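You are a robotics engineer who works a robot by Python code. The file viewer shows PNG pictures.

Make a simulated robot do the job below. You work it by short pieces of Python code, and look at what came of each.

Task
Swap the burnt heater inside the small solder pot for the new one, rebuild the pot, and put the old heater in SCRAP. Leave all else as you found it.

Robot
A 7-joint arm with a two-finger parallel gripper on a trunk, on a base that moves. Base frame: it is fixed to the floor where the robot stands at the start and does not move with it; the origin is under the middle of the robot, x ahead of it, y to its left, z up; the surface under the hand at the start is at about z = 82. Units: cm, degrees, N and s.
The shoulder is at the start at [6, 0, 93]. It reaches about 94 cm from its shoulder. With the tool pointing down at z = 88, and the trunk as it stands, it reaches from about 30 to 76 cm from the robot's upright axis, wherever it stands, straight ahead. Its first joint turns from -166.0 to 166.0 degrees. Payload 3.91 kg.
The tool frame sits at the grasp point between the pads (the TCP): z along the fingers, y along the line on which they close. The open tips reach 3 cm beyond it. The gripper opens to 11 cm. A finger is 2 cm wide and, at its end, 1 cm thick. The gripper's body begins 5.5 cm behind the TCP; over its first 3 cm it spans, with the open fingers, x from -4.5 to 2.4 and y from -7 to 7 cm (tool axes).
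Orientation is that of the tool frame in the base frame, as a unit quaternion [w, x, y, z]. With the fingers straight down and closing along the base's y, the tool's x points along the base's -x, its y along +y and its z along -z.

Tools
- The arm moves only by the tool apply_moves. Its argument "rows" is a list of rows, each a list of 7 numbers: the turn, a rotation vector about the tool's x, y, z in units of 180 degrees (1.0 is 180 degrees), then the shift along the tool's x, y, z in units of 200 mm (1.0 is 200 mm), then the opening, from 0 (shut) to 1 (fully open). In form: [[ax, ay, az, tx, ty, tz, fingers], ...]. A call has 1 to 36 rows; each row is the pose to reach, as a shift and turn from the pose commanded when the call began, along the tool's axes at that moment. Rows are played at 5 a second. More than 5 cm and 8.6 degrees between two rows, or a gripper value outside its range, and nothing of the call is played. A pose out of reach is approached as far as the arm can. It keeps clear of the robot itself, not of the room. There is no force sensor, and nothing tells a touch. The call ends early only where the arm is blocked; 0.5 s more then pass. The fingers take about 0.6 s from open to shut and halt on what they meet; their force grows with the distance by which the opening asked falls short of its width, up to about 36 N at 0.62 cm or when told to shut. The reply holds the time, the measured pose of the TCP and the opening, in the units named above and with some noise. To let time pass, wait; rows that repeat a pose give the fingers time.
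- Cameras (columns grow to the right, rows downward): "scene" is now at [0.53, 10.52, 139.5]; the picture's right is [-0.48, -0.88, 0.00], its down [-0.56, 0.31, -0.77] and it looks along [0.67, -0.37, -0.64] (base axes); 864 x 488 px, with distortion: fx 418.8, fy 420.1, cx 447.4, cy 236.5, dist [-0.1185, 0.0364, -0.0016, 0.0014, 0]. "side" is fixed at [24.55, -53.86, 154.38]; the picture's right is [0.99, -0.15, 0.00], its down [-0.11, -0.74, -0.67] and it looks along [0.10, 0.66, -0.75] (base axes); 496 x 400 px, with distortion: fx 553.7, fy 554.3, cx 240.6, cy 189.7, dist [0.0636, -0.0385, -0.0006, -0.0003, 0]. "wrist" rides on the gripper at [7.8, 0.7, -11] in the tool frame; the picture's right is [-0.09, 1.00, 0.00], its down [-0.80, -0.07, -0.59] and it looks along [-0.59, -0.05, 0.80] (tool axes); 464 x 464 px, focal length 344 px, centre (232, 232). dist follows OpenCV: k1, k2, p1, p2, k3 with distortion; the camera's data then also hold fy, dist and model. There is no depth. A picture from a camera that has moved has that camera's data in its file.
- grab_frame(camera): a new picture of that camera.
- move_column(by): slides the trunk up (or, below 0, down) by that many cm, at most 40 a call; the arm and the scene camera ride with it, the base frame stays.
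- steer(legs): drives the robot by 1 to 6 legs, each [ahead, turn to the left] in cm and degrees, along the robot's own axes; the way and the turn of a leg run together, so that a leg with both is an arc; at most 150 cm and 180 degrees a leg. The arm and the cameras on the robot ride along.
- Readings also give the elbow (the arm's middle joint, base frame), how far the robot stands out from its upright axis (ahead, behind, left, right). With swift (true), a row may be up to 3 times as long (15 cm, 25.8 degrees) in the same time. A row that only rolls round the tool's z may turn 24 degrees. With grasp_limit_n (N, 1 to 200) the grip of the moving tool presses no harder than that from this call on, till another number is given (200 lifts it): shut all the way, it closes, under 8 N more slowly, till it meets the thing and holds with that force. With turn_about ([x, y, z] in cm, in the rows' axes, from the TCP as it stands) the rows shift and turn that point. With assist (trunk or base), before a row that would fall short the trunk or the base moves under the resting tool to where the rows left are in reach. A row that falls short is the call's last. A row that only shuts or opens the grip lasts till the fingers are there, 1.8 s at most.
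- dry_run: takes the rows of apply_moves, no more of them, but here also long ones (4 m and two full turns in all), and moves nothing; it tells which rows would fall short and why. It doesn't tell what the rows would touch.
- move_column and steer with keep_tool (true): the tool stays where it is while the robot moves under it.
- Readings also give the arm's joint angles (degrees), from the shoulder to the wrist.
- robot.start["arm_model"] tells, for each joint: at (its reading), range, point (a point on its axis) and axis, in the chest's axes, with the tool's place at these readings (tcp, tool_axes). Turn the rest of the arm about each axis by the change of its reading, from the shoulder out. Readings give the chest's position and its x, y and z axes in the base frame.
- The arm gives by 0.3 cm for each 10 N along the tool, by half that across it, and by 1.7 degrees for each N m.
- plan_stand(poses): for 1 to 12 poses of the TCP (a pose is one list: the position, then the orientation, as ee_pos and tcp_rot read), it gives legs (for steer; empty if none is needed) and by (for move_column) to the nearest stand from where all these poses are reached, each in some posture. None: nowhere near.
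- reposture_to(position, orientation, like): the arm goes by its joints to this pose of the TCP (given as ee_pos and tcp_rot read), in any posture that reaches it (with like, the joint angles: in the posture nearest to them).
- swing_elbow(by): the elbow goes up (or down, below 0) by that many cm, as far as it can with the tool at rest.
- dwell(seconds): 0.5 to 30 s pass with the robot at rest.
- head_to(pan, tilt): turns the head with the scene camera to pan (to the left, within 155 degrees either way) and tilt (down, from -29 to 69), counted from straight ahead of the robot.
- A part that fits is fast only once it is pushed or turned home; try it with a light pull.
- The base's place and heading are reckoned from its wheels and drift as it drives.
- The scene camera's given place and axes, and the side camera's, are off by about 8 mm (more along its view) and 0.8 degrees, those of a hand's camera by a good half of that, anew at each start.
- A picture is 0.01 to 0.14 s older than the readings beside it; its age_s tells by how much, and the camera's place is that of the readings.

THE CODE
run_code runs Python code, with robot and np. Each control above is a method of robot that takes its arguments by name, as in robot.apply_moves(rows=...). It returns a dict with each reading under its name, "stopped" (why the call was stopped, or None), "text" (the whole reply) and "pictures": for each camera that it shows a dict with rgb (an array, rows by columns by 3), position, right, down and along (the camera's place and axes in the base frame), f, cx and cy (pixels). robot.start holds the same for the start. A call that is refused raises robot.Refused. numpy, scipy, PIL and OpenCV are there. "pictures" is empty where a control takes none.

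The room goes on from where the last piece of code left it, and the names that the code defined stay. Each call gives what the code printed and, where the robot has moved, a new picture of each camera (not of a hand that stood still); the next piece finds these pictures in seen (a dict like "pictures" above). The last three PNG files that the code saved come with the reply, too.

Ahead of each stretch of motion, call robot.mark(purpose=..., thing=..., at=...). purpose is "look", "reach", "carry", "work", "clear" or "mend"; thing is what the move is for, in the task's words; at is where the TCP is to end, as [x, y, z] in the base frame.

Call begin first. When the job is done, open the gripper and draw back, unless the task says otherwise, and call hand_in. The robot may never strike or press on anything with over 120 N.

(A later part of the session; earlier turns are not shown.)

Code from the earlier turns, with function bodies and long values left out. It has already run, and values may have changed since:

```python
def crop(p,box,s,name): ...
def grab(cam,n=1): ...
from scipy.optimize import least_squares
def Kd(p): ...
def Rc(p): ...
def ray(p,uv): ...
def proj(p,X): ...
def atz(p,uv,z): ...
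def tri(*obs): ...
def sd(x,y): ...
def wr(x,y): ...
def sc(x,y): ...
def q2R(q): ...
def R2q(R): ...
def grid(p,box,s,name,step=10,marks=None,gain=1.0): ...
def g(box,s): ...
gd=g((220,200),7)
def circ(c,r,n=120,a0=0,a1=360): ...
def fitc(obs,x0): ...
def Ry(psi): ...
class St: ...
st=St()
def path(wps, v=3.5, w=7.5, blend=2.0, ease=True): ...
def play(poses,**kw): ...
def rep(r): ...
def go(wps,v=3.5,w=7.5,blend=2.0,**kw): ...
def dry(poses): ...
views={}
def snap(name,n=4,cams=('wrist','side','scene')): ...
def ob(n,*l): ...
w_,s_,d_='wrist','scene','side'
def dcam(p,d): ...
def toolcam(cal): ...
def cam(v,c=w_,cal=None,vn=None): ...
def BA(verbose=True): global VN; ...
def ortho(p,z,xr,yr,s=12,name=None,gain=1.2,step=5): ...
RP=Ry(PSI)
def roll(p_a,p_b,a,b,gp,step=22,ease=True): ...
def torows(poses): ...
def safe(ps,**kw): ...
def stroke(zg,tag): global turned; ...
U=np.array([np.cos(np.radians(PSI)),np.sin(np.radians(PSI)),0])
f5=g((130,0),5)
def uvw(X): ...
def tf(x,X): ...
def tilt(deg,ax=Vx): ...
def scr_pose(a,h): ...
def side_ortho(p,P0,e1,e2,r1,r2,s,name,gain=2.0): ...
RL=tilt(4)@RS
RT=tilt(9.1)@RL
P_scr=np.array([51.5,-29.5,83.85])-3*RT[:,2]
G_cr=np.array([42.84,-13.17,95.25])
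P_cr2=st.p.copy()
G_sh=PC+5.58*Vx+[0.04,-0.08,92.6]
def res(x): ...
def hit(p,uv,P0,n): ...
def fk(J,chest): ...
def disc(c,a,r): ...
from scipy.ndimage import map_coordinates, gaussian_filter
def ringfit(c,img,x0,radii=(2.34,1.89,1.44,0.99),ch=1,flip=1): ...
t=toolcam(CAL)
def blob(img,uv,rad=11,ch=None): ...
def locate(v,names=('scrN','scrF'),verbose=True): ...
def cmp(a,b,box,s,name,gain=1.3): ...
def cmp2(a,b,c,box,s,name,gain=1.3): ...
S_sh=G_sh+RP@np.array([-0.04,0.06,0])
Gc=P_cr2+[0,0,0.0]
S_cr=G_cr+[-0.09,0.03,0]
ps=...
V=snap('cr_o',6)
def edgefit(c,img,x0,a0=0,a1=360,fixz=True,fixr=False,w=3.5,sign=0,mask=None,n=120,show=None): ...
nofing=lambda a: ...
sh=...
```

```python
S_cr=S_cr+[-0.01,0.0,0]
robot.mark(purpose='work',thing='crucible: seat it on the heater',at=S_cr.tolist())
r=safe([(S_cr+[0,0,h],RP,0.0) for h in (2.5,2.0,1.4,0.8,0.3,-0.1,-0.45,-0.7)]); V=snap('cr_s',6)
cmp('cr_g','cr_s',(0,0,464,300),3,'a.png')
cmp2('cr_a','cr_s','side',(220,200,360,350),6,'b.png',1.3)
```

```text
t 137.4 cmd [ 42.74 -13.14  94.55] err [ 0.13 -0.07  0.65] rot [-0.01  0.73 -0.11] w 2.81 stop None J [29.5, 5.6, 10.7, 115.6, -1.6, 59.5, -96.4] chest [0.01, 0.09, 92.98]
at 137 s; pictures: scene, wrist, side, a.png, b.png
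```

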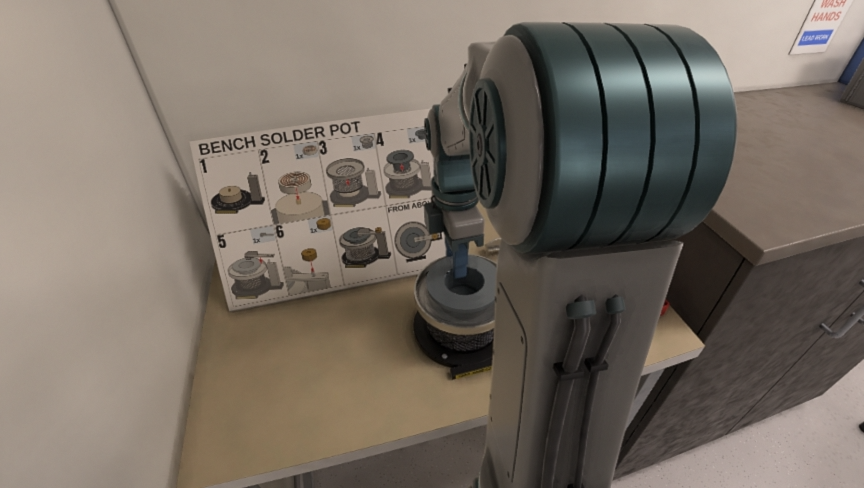

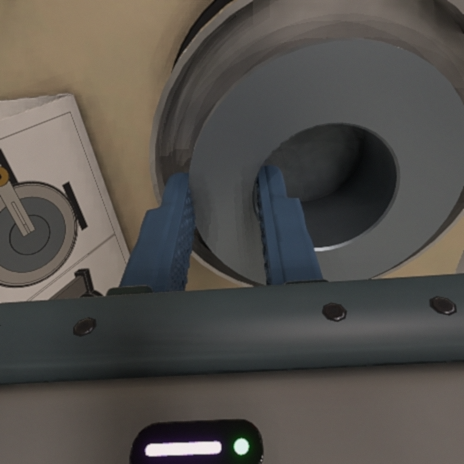

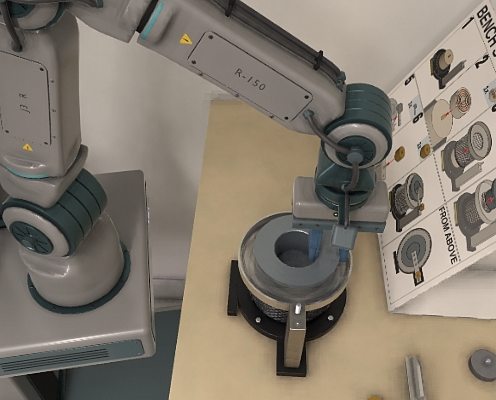

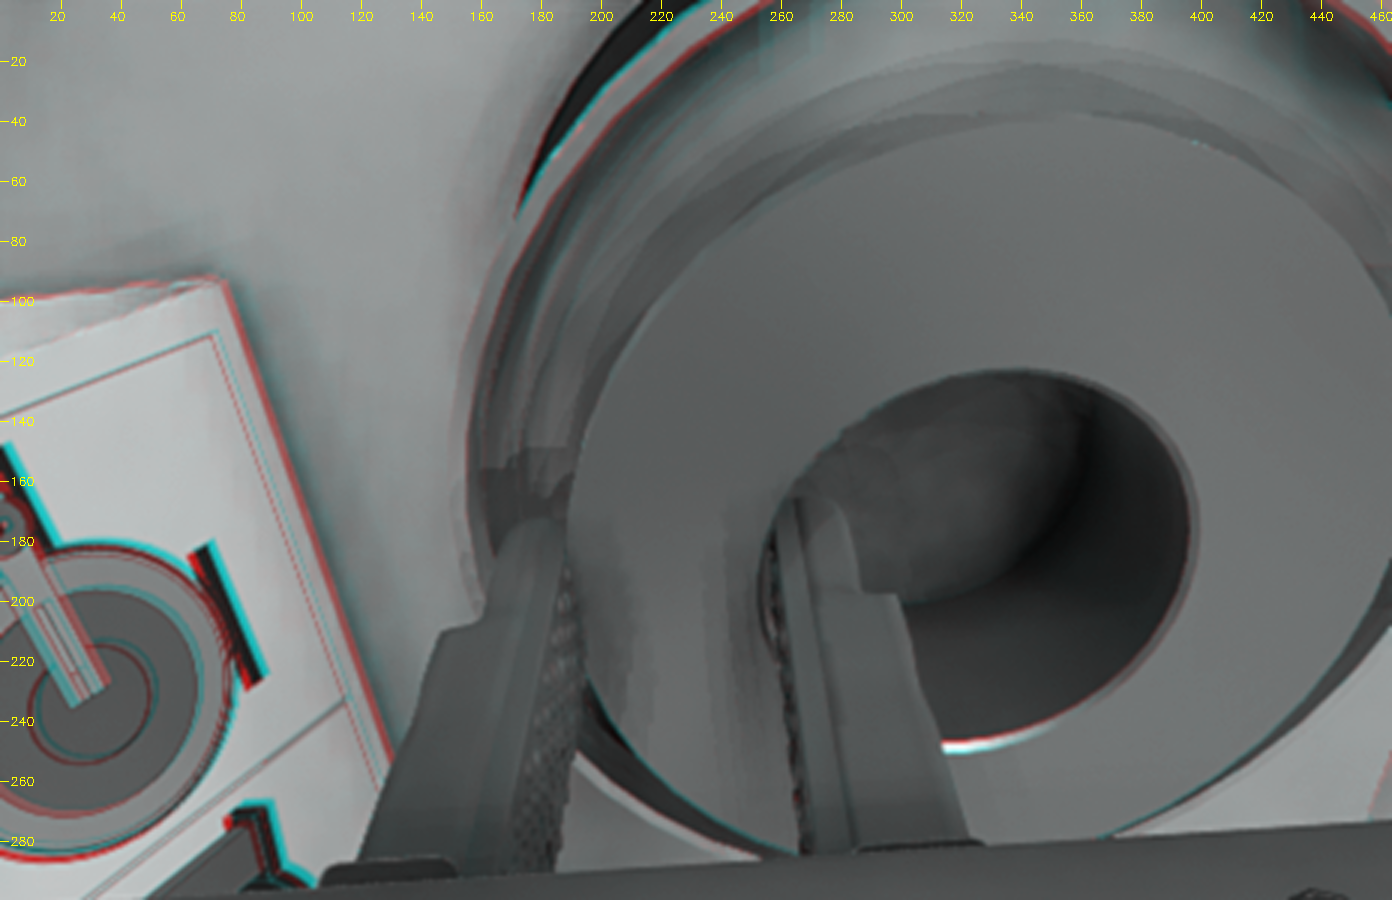

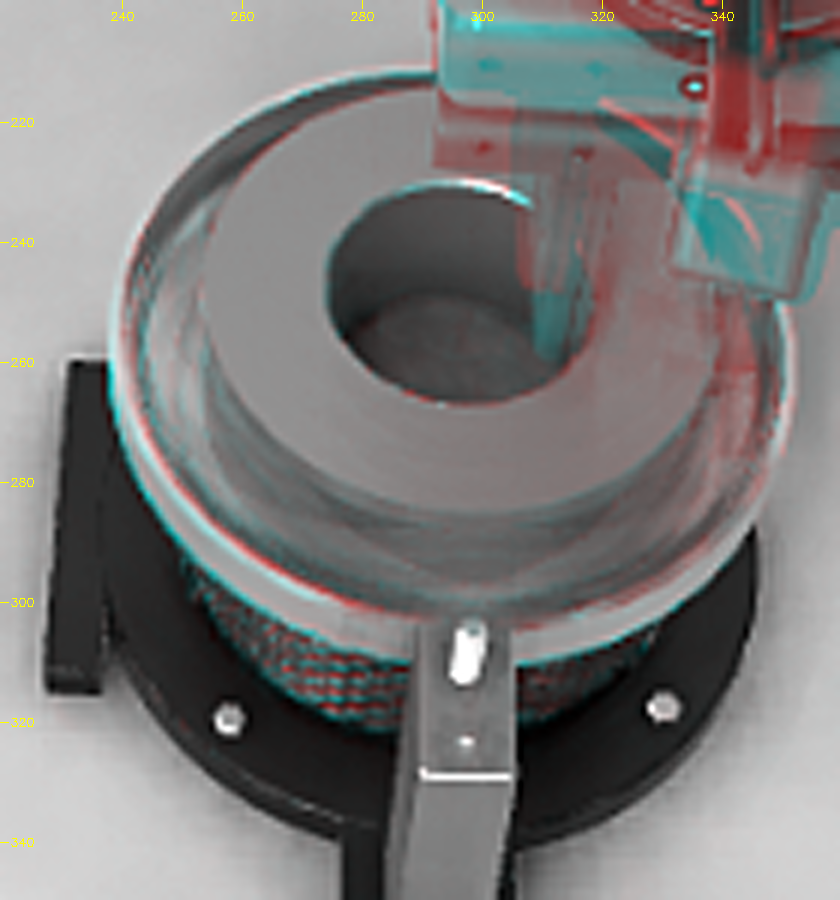

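```python
robot.mark(purpose='clear',thing='crucible',at=(S_cr+[0,0,3.5]).tolist())
r=safe([(S_cr+[0,0,-.15],RP,0.0),(S_cr+[0,0,-.05],RP,4.0/11)]); V=snap('cr_rel2',3)
Gk=P_scr+[0,-0.05,0.05]
robot.mark(purpose='reach',thing='scraper arm',at=Gk.tolist())
ps=path([(S_cr+[0,0,3.6],None,None,2.0),([48.5,-23,98.8],tilt(4)@RL,2.8),(Gk-6*RT[:,2],RT,2.2),(Gk-2.5*RT[:,2],RT,2.0,2.2),(Gk,RT,2.0,1.4)])
r=safe(ps); V=snap('scr_a2',3)
cmp('scr_rel','scr_a2',(130,0,400,280),4,'a.png')
cmp2('scr_d','scr_a2','scene',(405,225,545,385),6,'b.png',1.6)
```

```text
t 138.3 cmd [ 42.74 -13.14  95.2 ] err [-0.1  -0.01 -0.2 ] rot [ 0.09  0.07 -0.27] w 3.98 stop None J [29.7, 5.2, 10.6, 116.1, -0.9, 58.9, -97.0] chest [0.02, 0.08, 92.94]
t 141.3 cmd [ 51.41 -30.01  86.86] err [-0.01 -0.03 -0.05] rot [ 0.03 -0.03  0.01] w 2.04 stop None J [42.5, 33.8, 8.6, 89.0, 4.1, 61.2, -116.3] chest [-0.0, 0.04, 93.05]
at 141 s; pictures: scene, wrist, side, a.png, b.png
```

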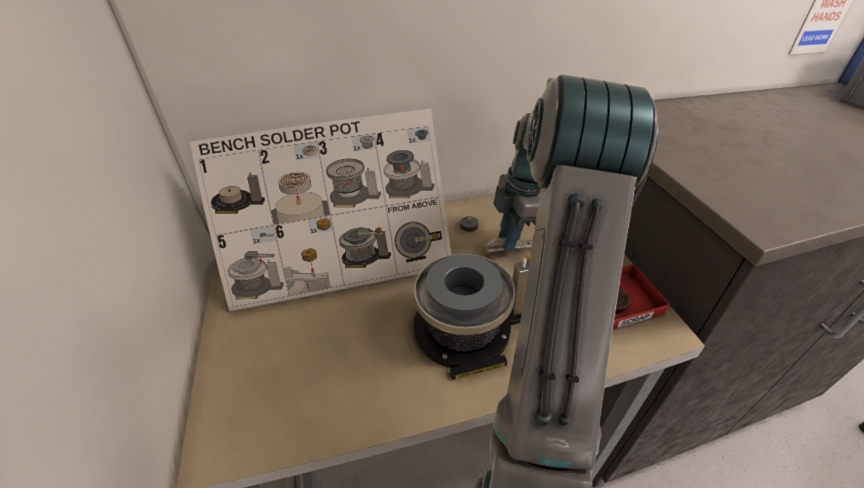

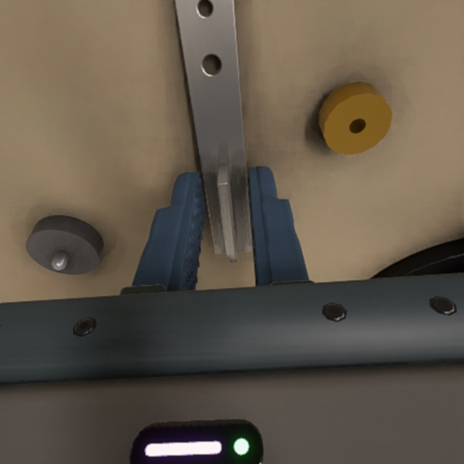

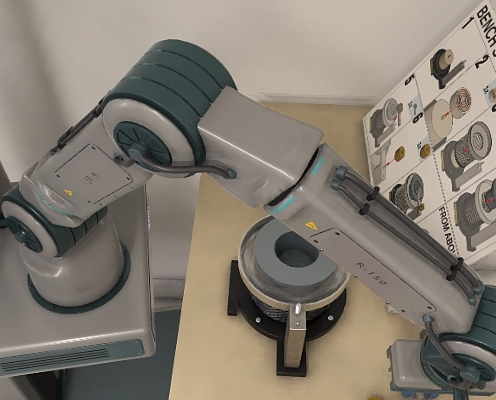

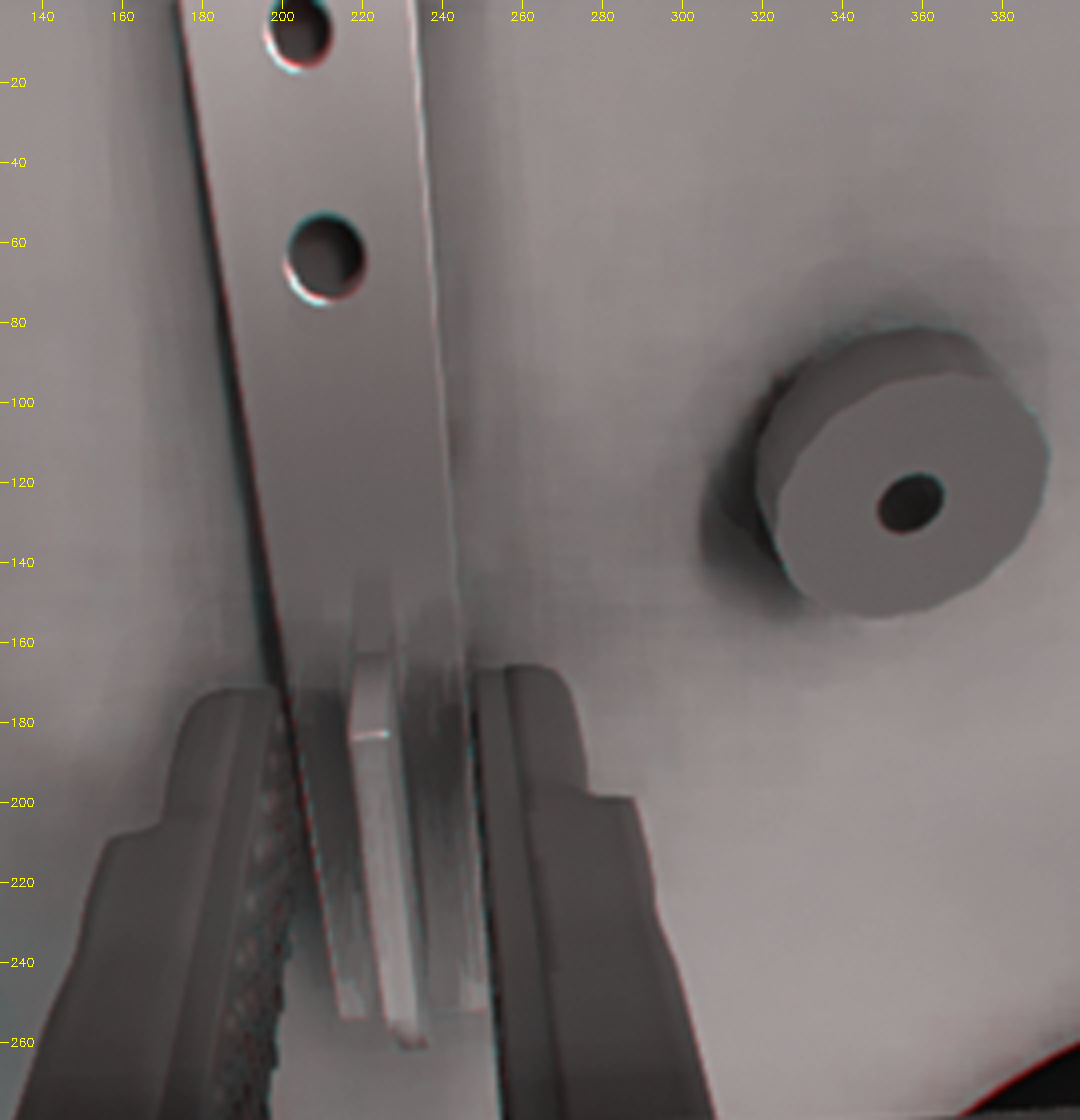

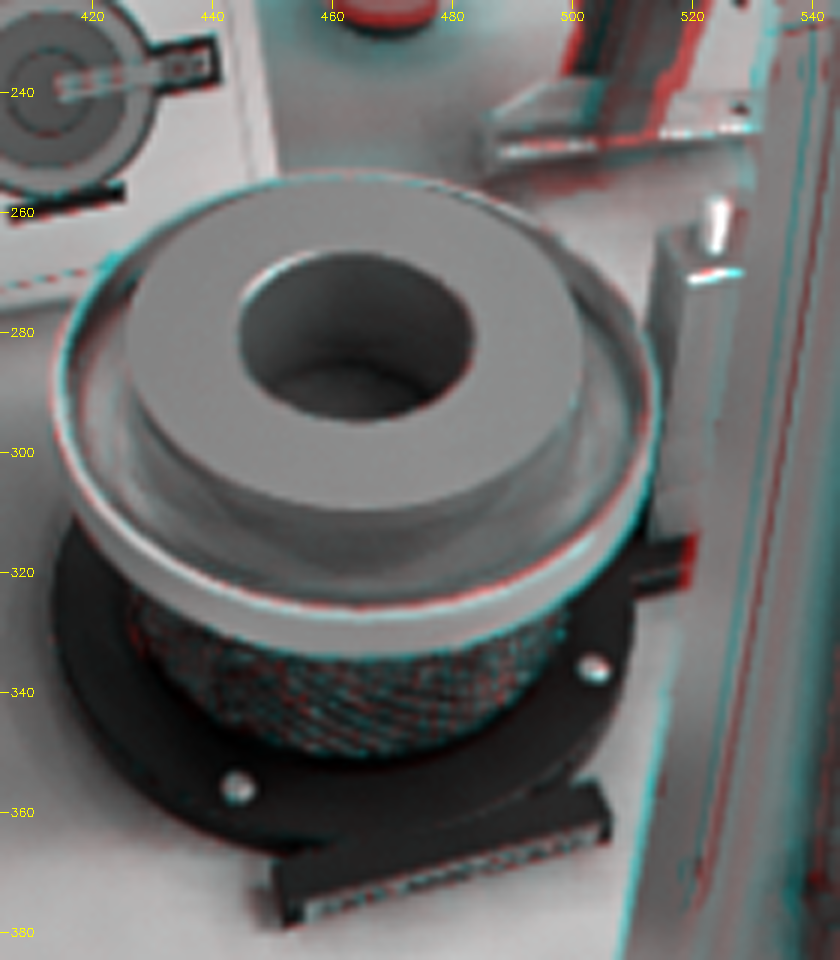

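```python
robot.mark(purpose='reach',thing='scraper arm',at=Gk.tolist())
r=play([(Gk,RT,0.0)]); V=snap('scr_g2',3)
O_scr=views['scr_up']['p'].copy()+0.06*U
robot.mark(purpose='carry',thing='scraper arm',at=O_scr.tolist())
ps=path([(Gk+[0,0,4],None,None,2.2),([50.0,-27.0,99.0],tilt(3)@RL,None),([41.5,-18.5,101.8],RL,None),(O_scr+[0.2,-0.1,1.6],RL,None,2.0),(O_scr,RL,None,1.0)])
print(len(ps)); r=safe(ps); V=snap('scr_o',8)
cmp('scr_up','scr_o',(130,0,370,220),5,'a.png')
grid(np.hstack([views[k]['wrist']['rgb'][0:85,185:240] for k in ('scr_up','scr_o')]),(0,0,110,85),12,'b.png',step=0,gain=1.7)
```

```text
t 141.8 cmd [ 51.41 -30.01  86.86] err [-0.01 -0.03 -0.04] rot [ 0.03 -0.03  0.01] w 0.32 stop None J [42.5, 33.8, 8.6, 88.9, 4.0, 61.3, -116.3] chest [-0.01, 0.05, 93.05]
13
t 144.7 cmd [ 37.76 -16.62  99.55] err [-0.11  0.03 -0.11] rot [ 0.18  0.15 -0.12] w 0.32 stop None J [36.6, -2.0, 8.6, 116.6, 0.5, 65.6, -107.1] chest [-0.0, 0.04, 93.04]
at 145 s; pictures: scene, wrist, side, a.png, b.png
```

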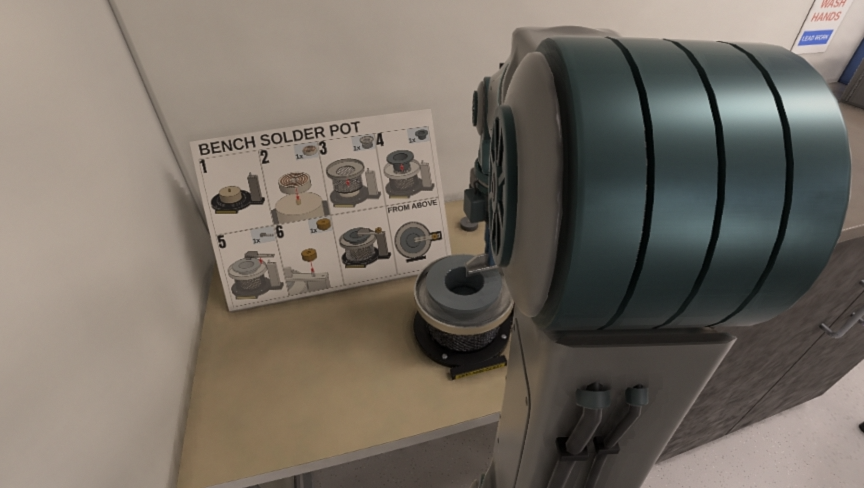

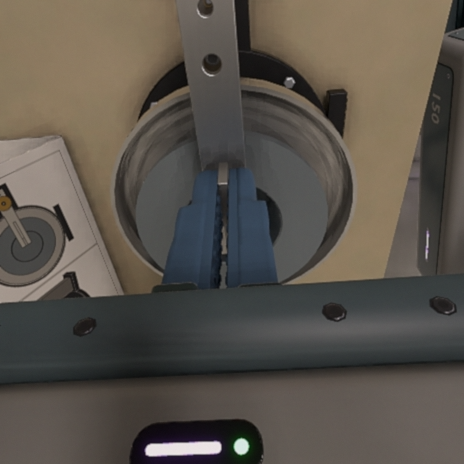

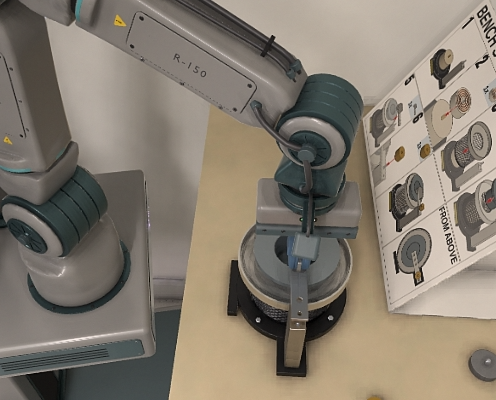

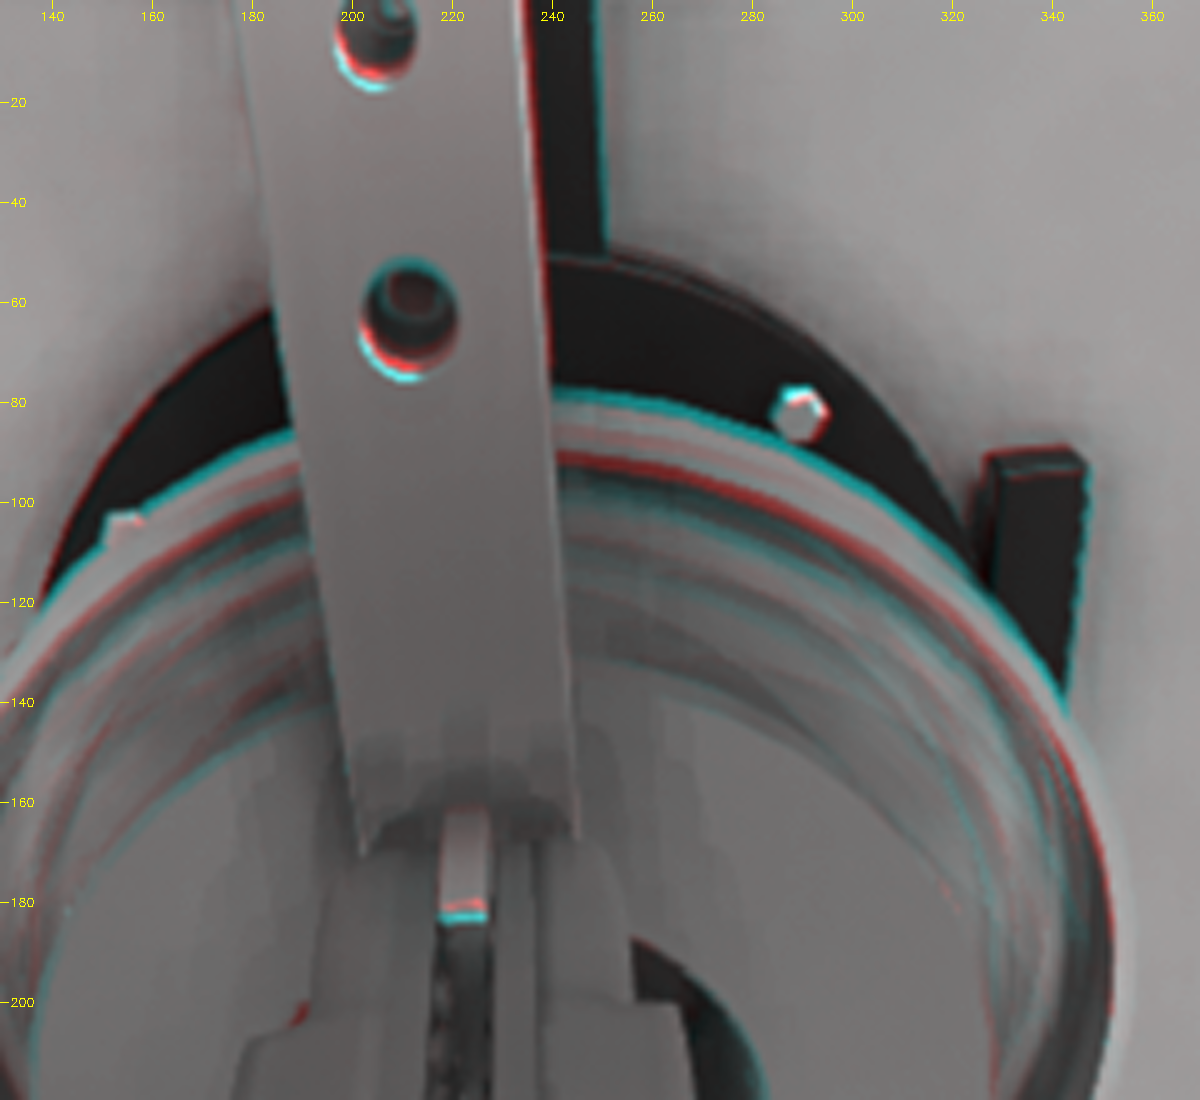

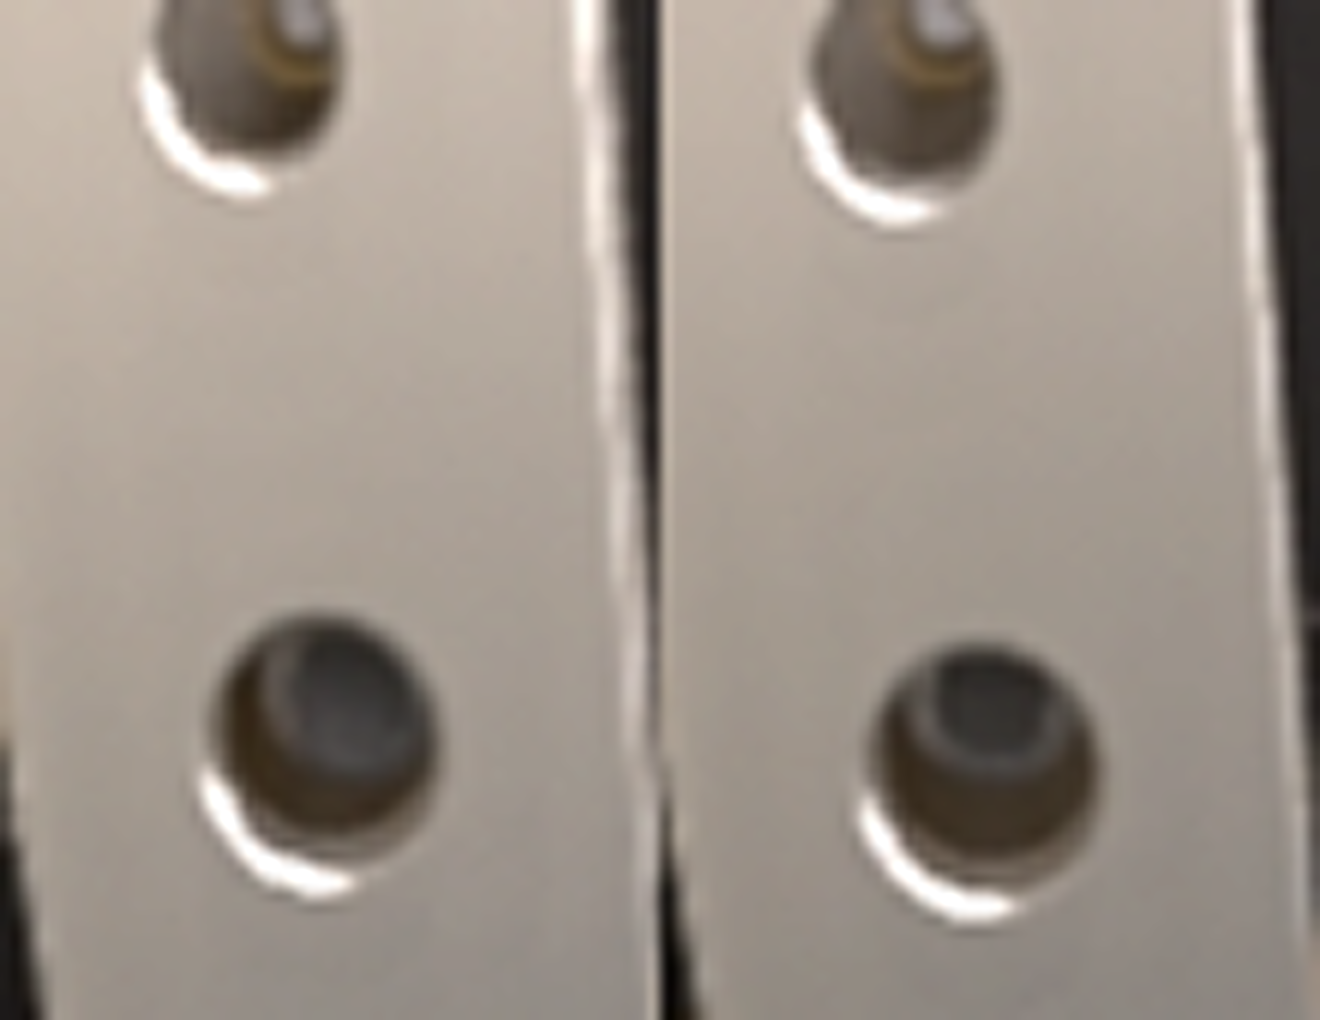

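```python
def intool(uv,z): return atz(t,uv,z)
q=g((185,0),12)
zt=99.45
for nm,o,hs,ss,hp,pp in (('up',0,(327,750),(352,697),(240,60),(305,10)),('now',660,(985,778),(995,703),(903,88),(942,10))):
    f=lambda a:q(a[0]-o,a[1])
    print(nm,'hole',intool(f(hs),3.35),'stud',[intool(f(ss),z) for z in (3.8,4.0,4.2)],'pinhole',intool(f(hp),3.35),'pin',intool(f(pp),zt-94.45))
c=cam('scr_a'); 
print('stud height',[(z,atz(c,f5(415,271),z)) for z in (95.3,95.5,95.7)])
print(tri((cam('scr_a'),f5(415,271)),(cam('sh_d',d_),gd(552,735)),(cam('scr_d',s_),g((475,225),16)(800,545))))
c=cam('scr_g'); print('at grasp: stud in tool',intool(f5(411,330),2.3),intool(f5(411,330),2.0))
```

```text
up hole [5.25 0.   3.35] stud [array([5.32, 0.07, 3.8 ]), array([5.28, 0.06, 4.  ]), array([5.25, 0.05, 4.2 ])] pinhole [ 7.08 -0.02  3.35] pin [7.11 0.09 5.  ]
now hole [ 5.17 -0.01  3.35] stud [array([5.3 , 0.02, 3.8 ]), array([5.27, 0.  , 4.  ]), array([ 5.24, -0.01,  4.2 ])] pinhole [ 7.01 -0.02  3.35] pin [7.12 0.01 5.  ]
stud height [(95.3, array([ 36.7 , -21.75,  95.3 ])), (95.5, array([ 36.68, -21.78,  95.5 ])), (95.7, array([ 36.66, -21.81,  95.7 ]))]
(array([ 36.65, -21.78,  95.29]), [0.06, 0.05, 0.11])
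at grasp: stud in tool [5.32 0.06 2.3 ] [5.38 0.09 2.  ]
at 145 s; pictures: none, as the robot has not moved
```

```python
O2=O_scr+RL@np.array([0.10,0.015,0])
robot.mark(purpose='work',thing='scraper arm: fit it over the stud and pin',at=(O2+[0,0,-1.75]).tolist())
r=safe([(O2+[0,0,h],RL,0.0) for h in (-0.15,-0.4,-0.7,-1.0,-1.15)]); V=snap('scr_i',6)
grid(np.hstack([views[k]['wrist']['rgb'][0:85,185:240] for k in ('scr_o','scr_i')]),(0,0,110,85),12,'b.png',step=0,gain=1.5)
```

```text
t 146.0 cmd [ 37.73 -16.71  98.4 ] err [-0.13  0.01 -0.  ] rot [ 0.18  0.15 -0.12] w 0.32 stop None J [36.5, -1.4, 8.4, 117.9, 0.4, 63.7, -107.1] chest [-0.0, 0.05, 93.05]
at 146 s; pictures: scene, wrist, side, b.png
```

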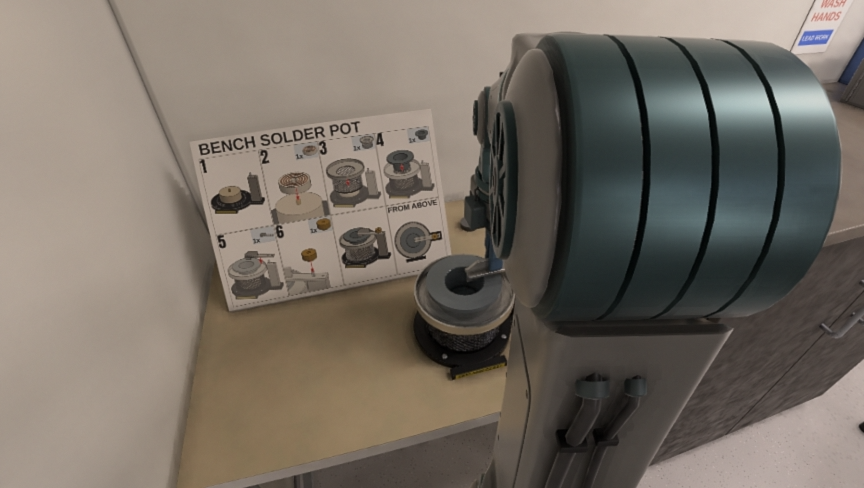

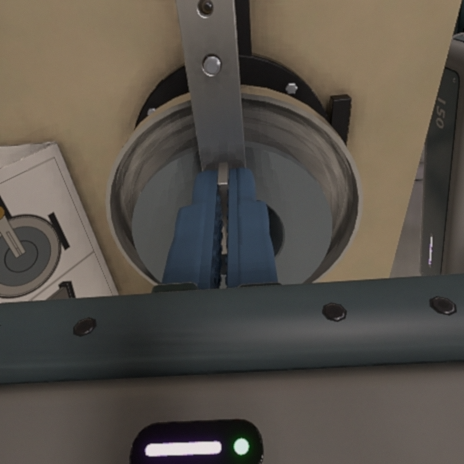

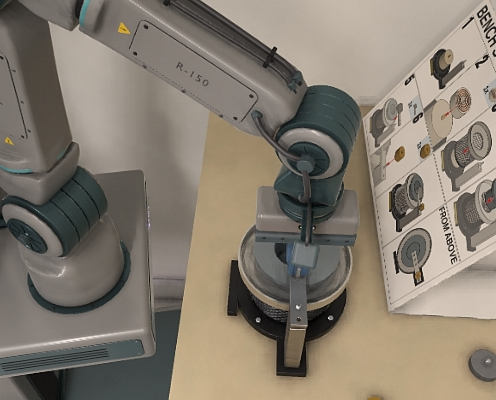

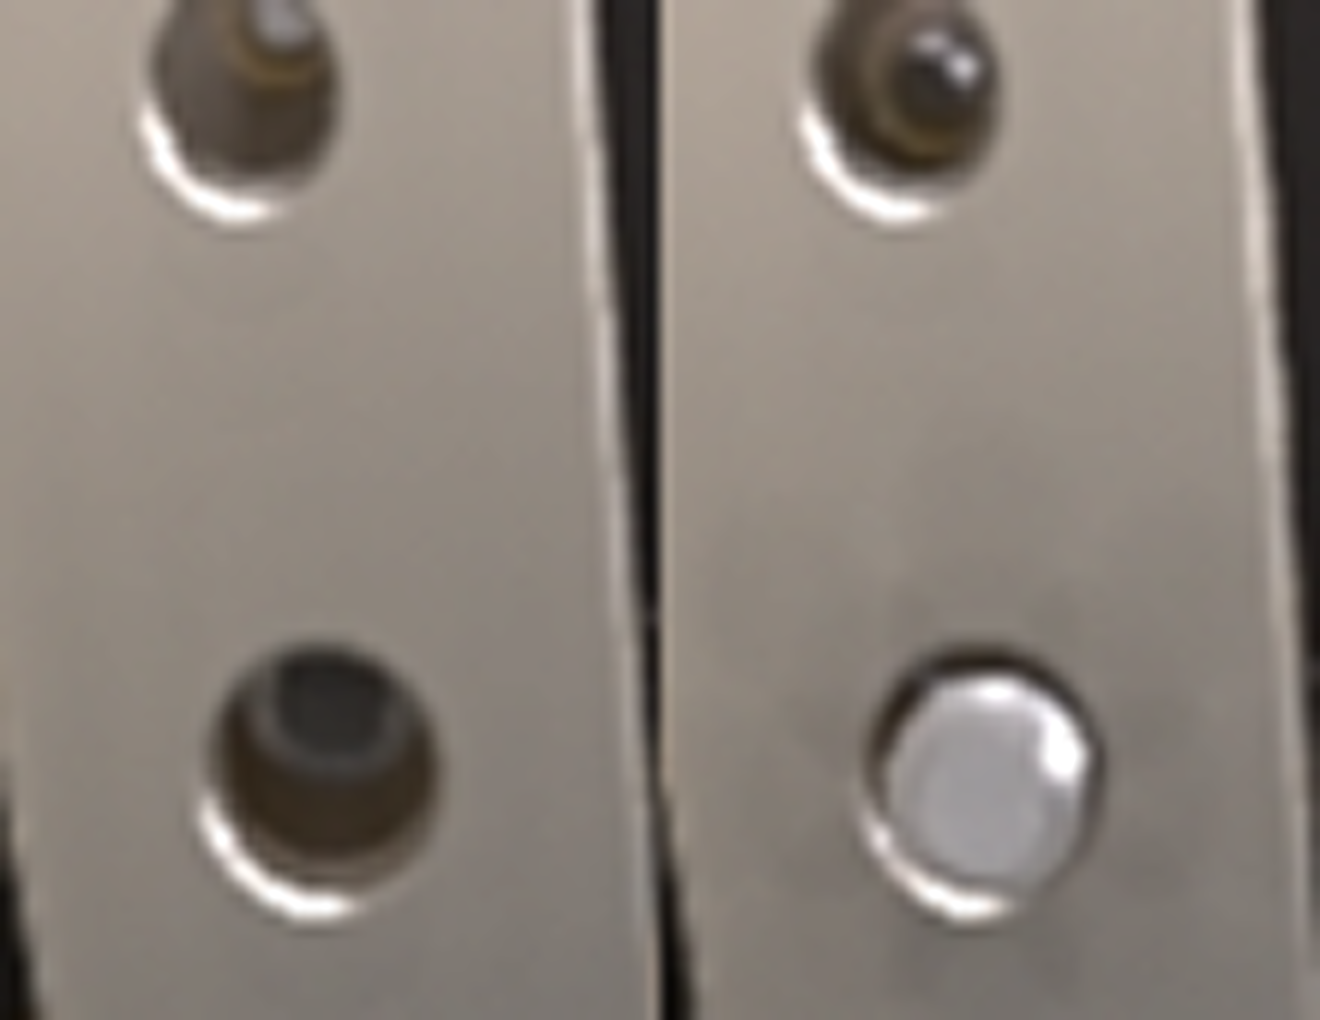

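```python
dO=O2-views['scr_up']['p']+RL@np.array([0,0.01,0])
def sp(a,h):
    p,R,_=scr_pose(a,h); return (p+dO,R,0.0)
ps=[sp(4,0.4),sp(4,0.15),sp(4,0.0),sp(4,-0.08)]
robot.mark(purpose='work',thing='scraper arm: seat it on the post',at=ps[-1][0].tolist())
r=safe(ps); V=snap('scr_s',4)
r=safe([sp(3,-0.03),sp(1.6,0.0),sp(0.4,0.02)]); V=snap('scr_s2',4)
grid(np.hstack([views[k]['wrist']['rgb'][0:85,185:240] for k in ('scr_s','scr_s2','scr_g')]),(0,0,165,85),9,'b.png',step=0,gain=1.5)
grid(np.hstack([views[k]['side']['rgb'][280:345,280:320] for k in ('0','scr_s','scr_s2','scr_g')]),(0,0,160,65),9,'a.png',step=0,gain=1.1)
```

```text
t 146.9 cmd [ 37.72 -16.71  97.67] err [-0.05 -0.    0.08] rot [ 0.18  0.15 -0.12] w 0.32 stop None J [36.4, -1.0, 8.4, 118.7, 0.4, 62.4, -107.1] chest [-0.0, 0.05, 93.04]
t 147.8 cmd [ 37.76 -16.51  97.43] err [ 0.08  0.14 -0.02] rot [ 0.01 -0.06 -0.12] w 0.32 stop None J [35.3, -1.5, 9.6, 119.8, -3.7, 60.8, -102.8] chest [-0.0, 0.06, 93.04]
at 148 s; pictures: scene, wrist, side, b.png, a.png
```

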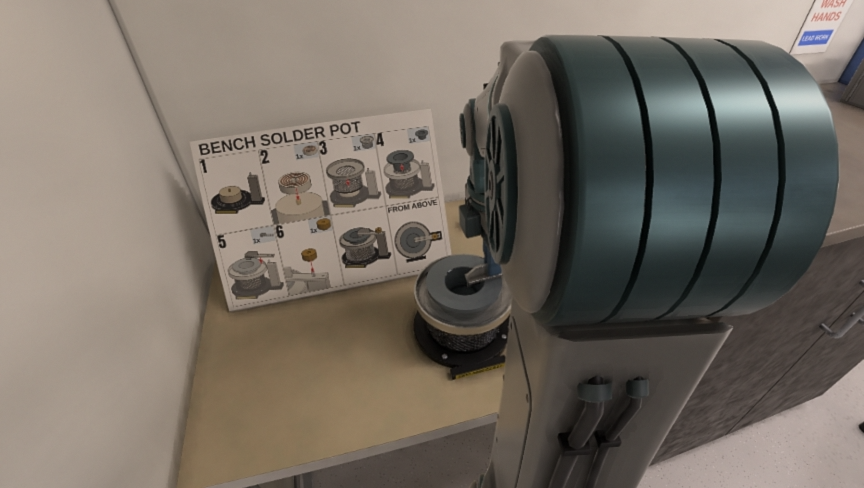

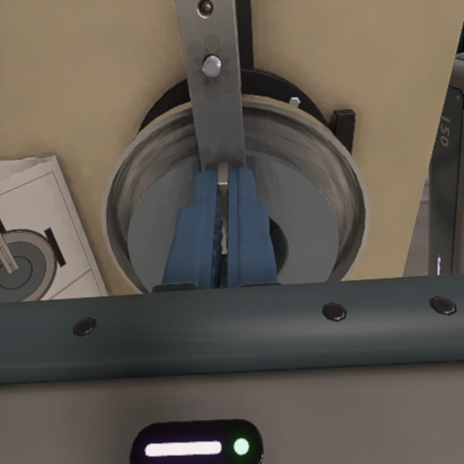

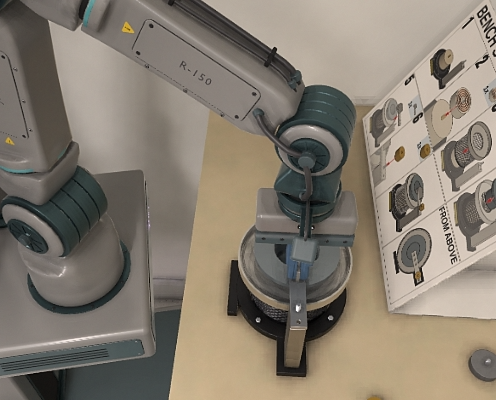

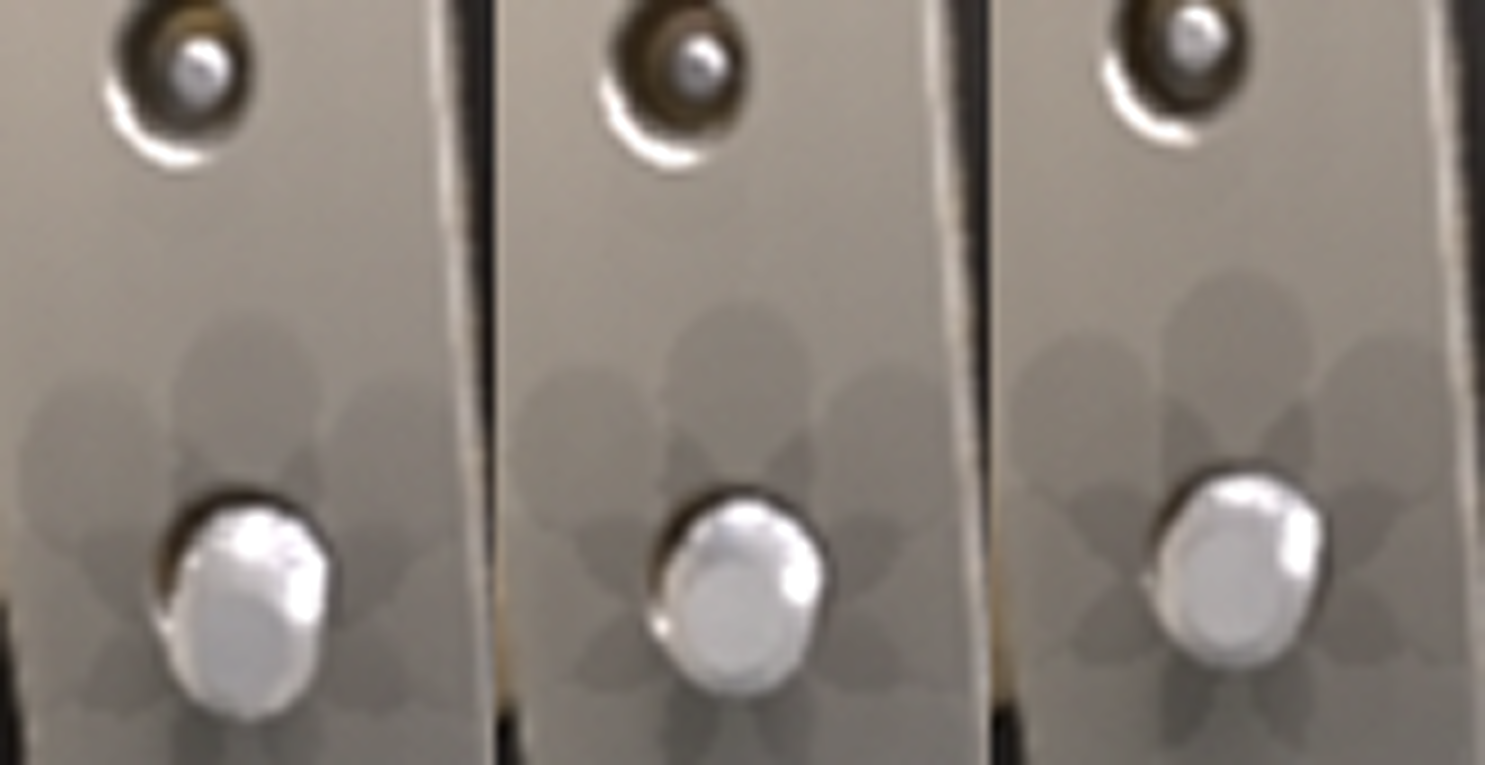

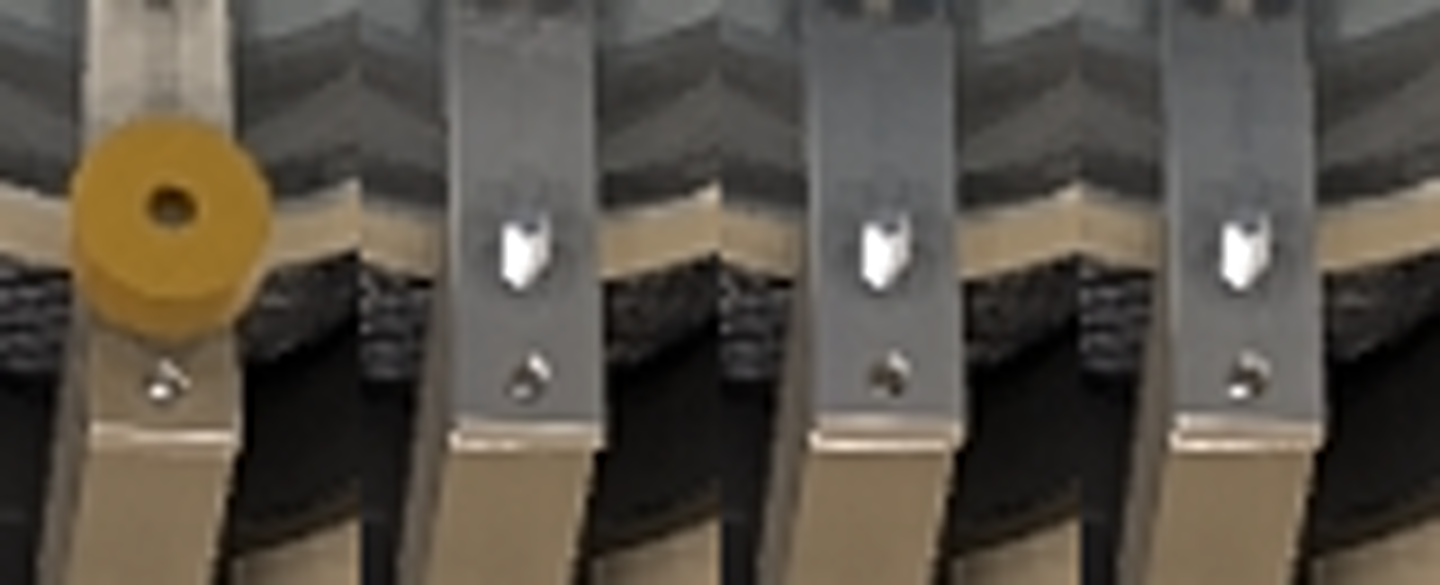

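```python
Xn=tri((cam('nut_rel',vn={}),g((130,90),4)(384,451)),(cam('scr_a2',vn={}),g((130,0),4)(910,504)),(cam('scr_d',vn={}),(355.7,123.3))); print(Xn)
robot.mark(purpose='clear',thing='scraper arm',at=(st.p+[0,0,3]).tolist())
r=play([(st.p.copy(),st.R,2.0/11)]); V=snap('scr_rel2',3)
Gn=np.array([Xn[0][0],Xn[0][1],85.53]); RN=Ry(100)
robot.mark(purpose='reach',thing='brass thumb nut',at=Gn.tolist())
ps=path([(st.p+[0,0.1,3.3],None,None,1.8),([44,-24,100.5],Ry(88),3.5),(Gn+[0,0.5,9],RN,4.2),(Gn+[0,0,2.6],RN,4.2,2.4)])
print(len(ps)); r=safe(ps); V=snap('nut_a2',4)
grid(V['wrist'],(160,110,290,230),8,'a.png',gain=1.4,marks=[proj(cam('nut_a2',vn={}),circ([Gn[0],Gn[1],83.6],1.34))])
grid(np.hstack([views[k]['side']['rgb'][235:345,275:325] for k in ('0','nut_a','nut_a2')]),(0,0,150,110),8,'b.png',step=0,gain=1.1)
```

```text
(array([ 45.56, -30.9 ,  83.56]), [0.12, 0.06, 0.09])
t 148.4 cmd [ 37.76 -16.51  97.43] err [ 0.08  0.13 -0.01] rot [ 0.08 -0.15 -0.12] w 2.02 stop None J [35.3, -1.5, 9.6, 119.8, -3.7, 60.8, -102.8] chest [-0.01, 0.05, 93.05]
12
t 151.2 cmd [ 45.56 -30.9   88.13] err [-0.07 -0.11 -0.2 ] rot [ 0.01 -0.16  0.07] w 4.12 stop None J [42.9, 25.1, 6.0, 100.9, -2.9, 54.1, -135.7] chest [-0.01, 0.04, 93.05]
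at 151 s; pictures: scene, wrist, side, a.png, b.png
```

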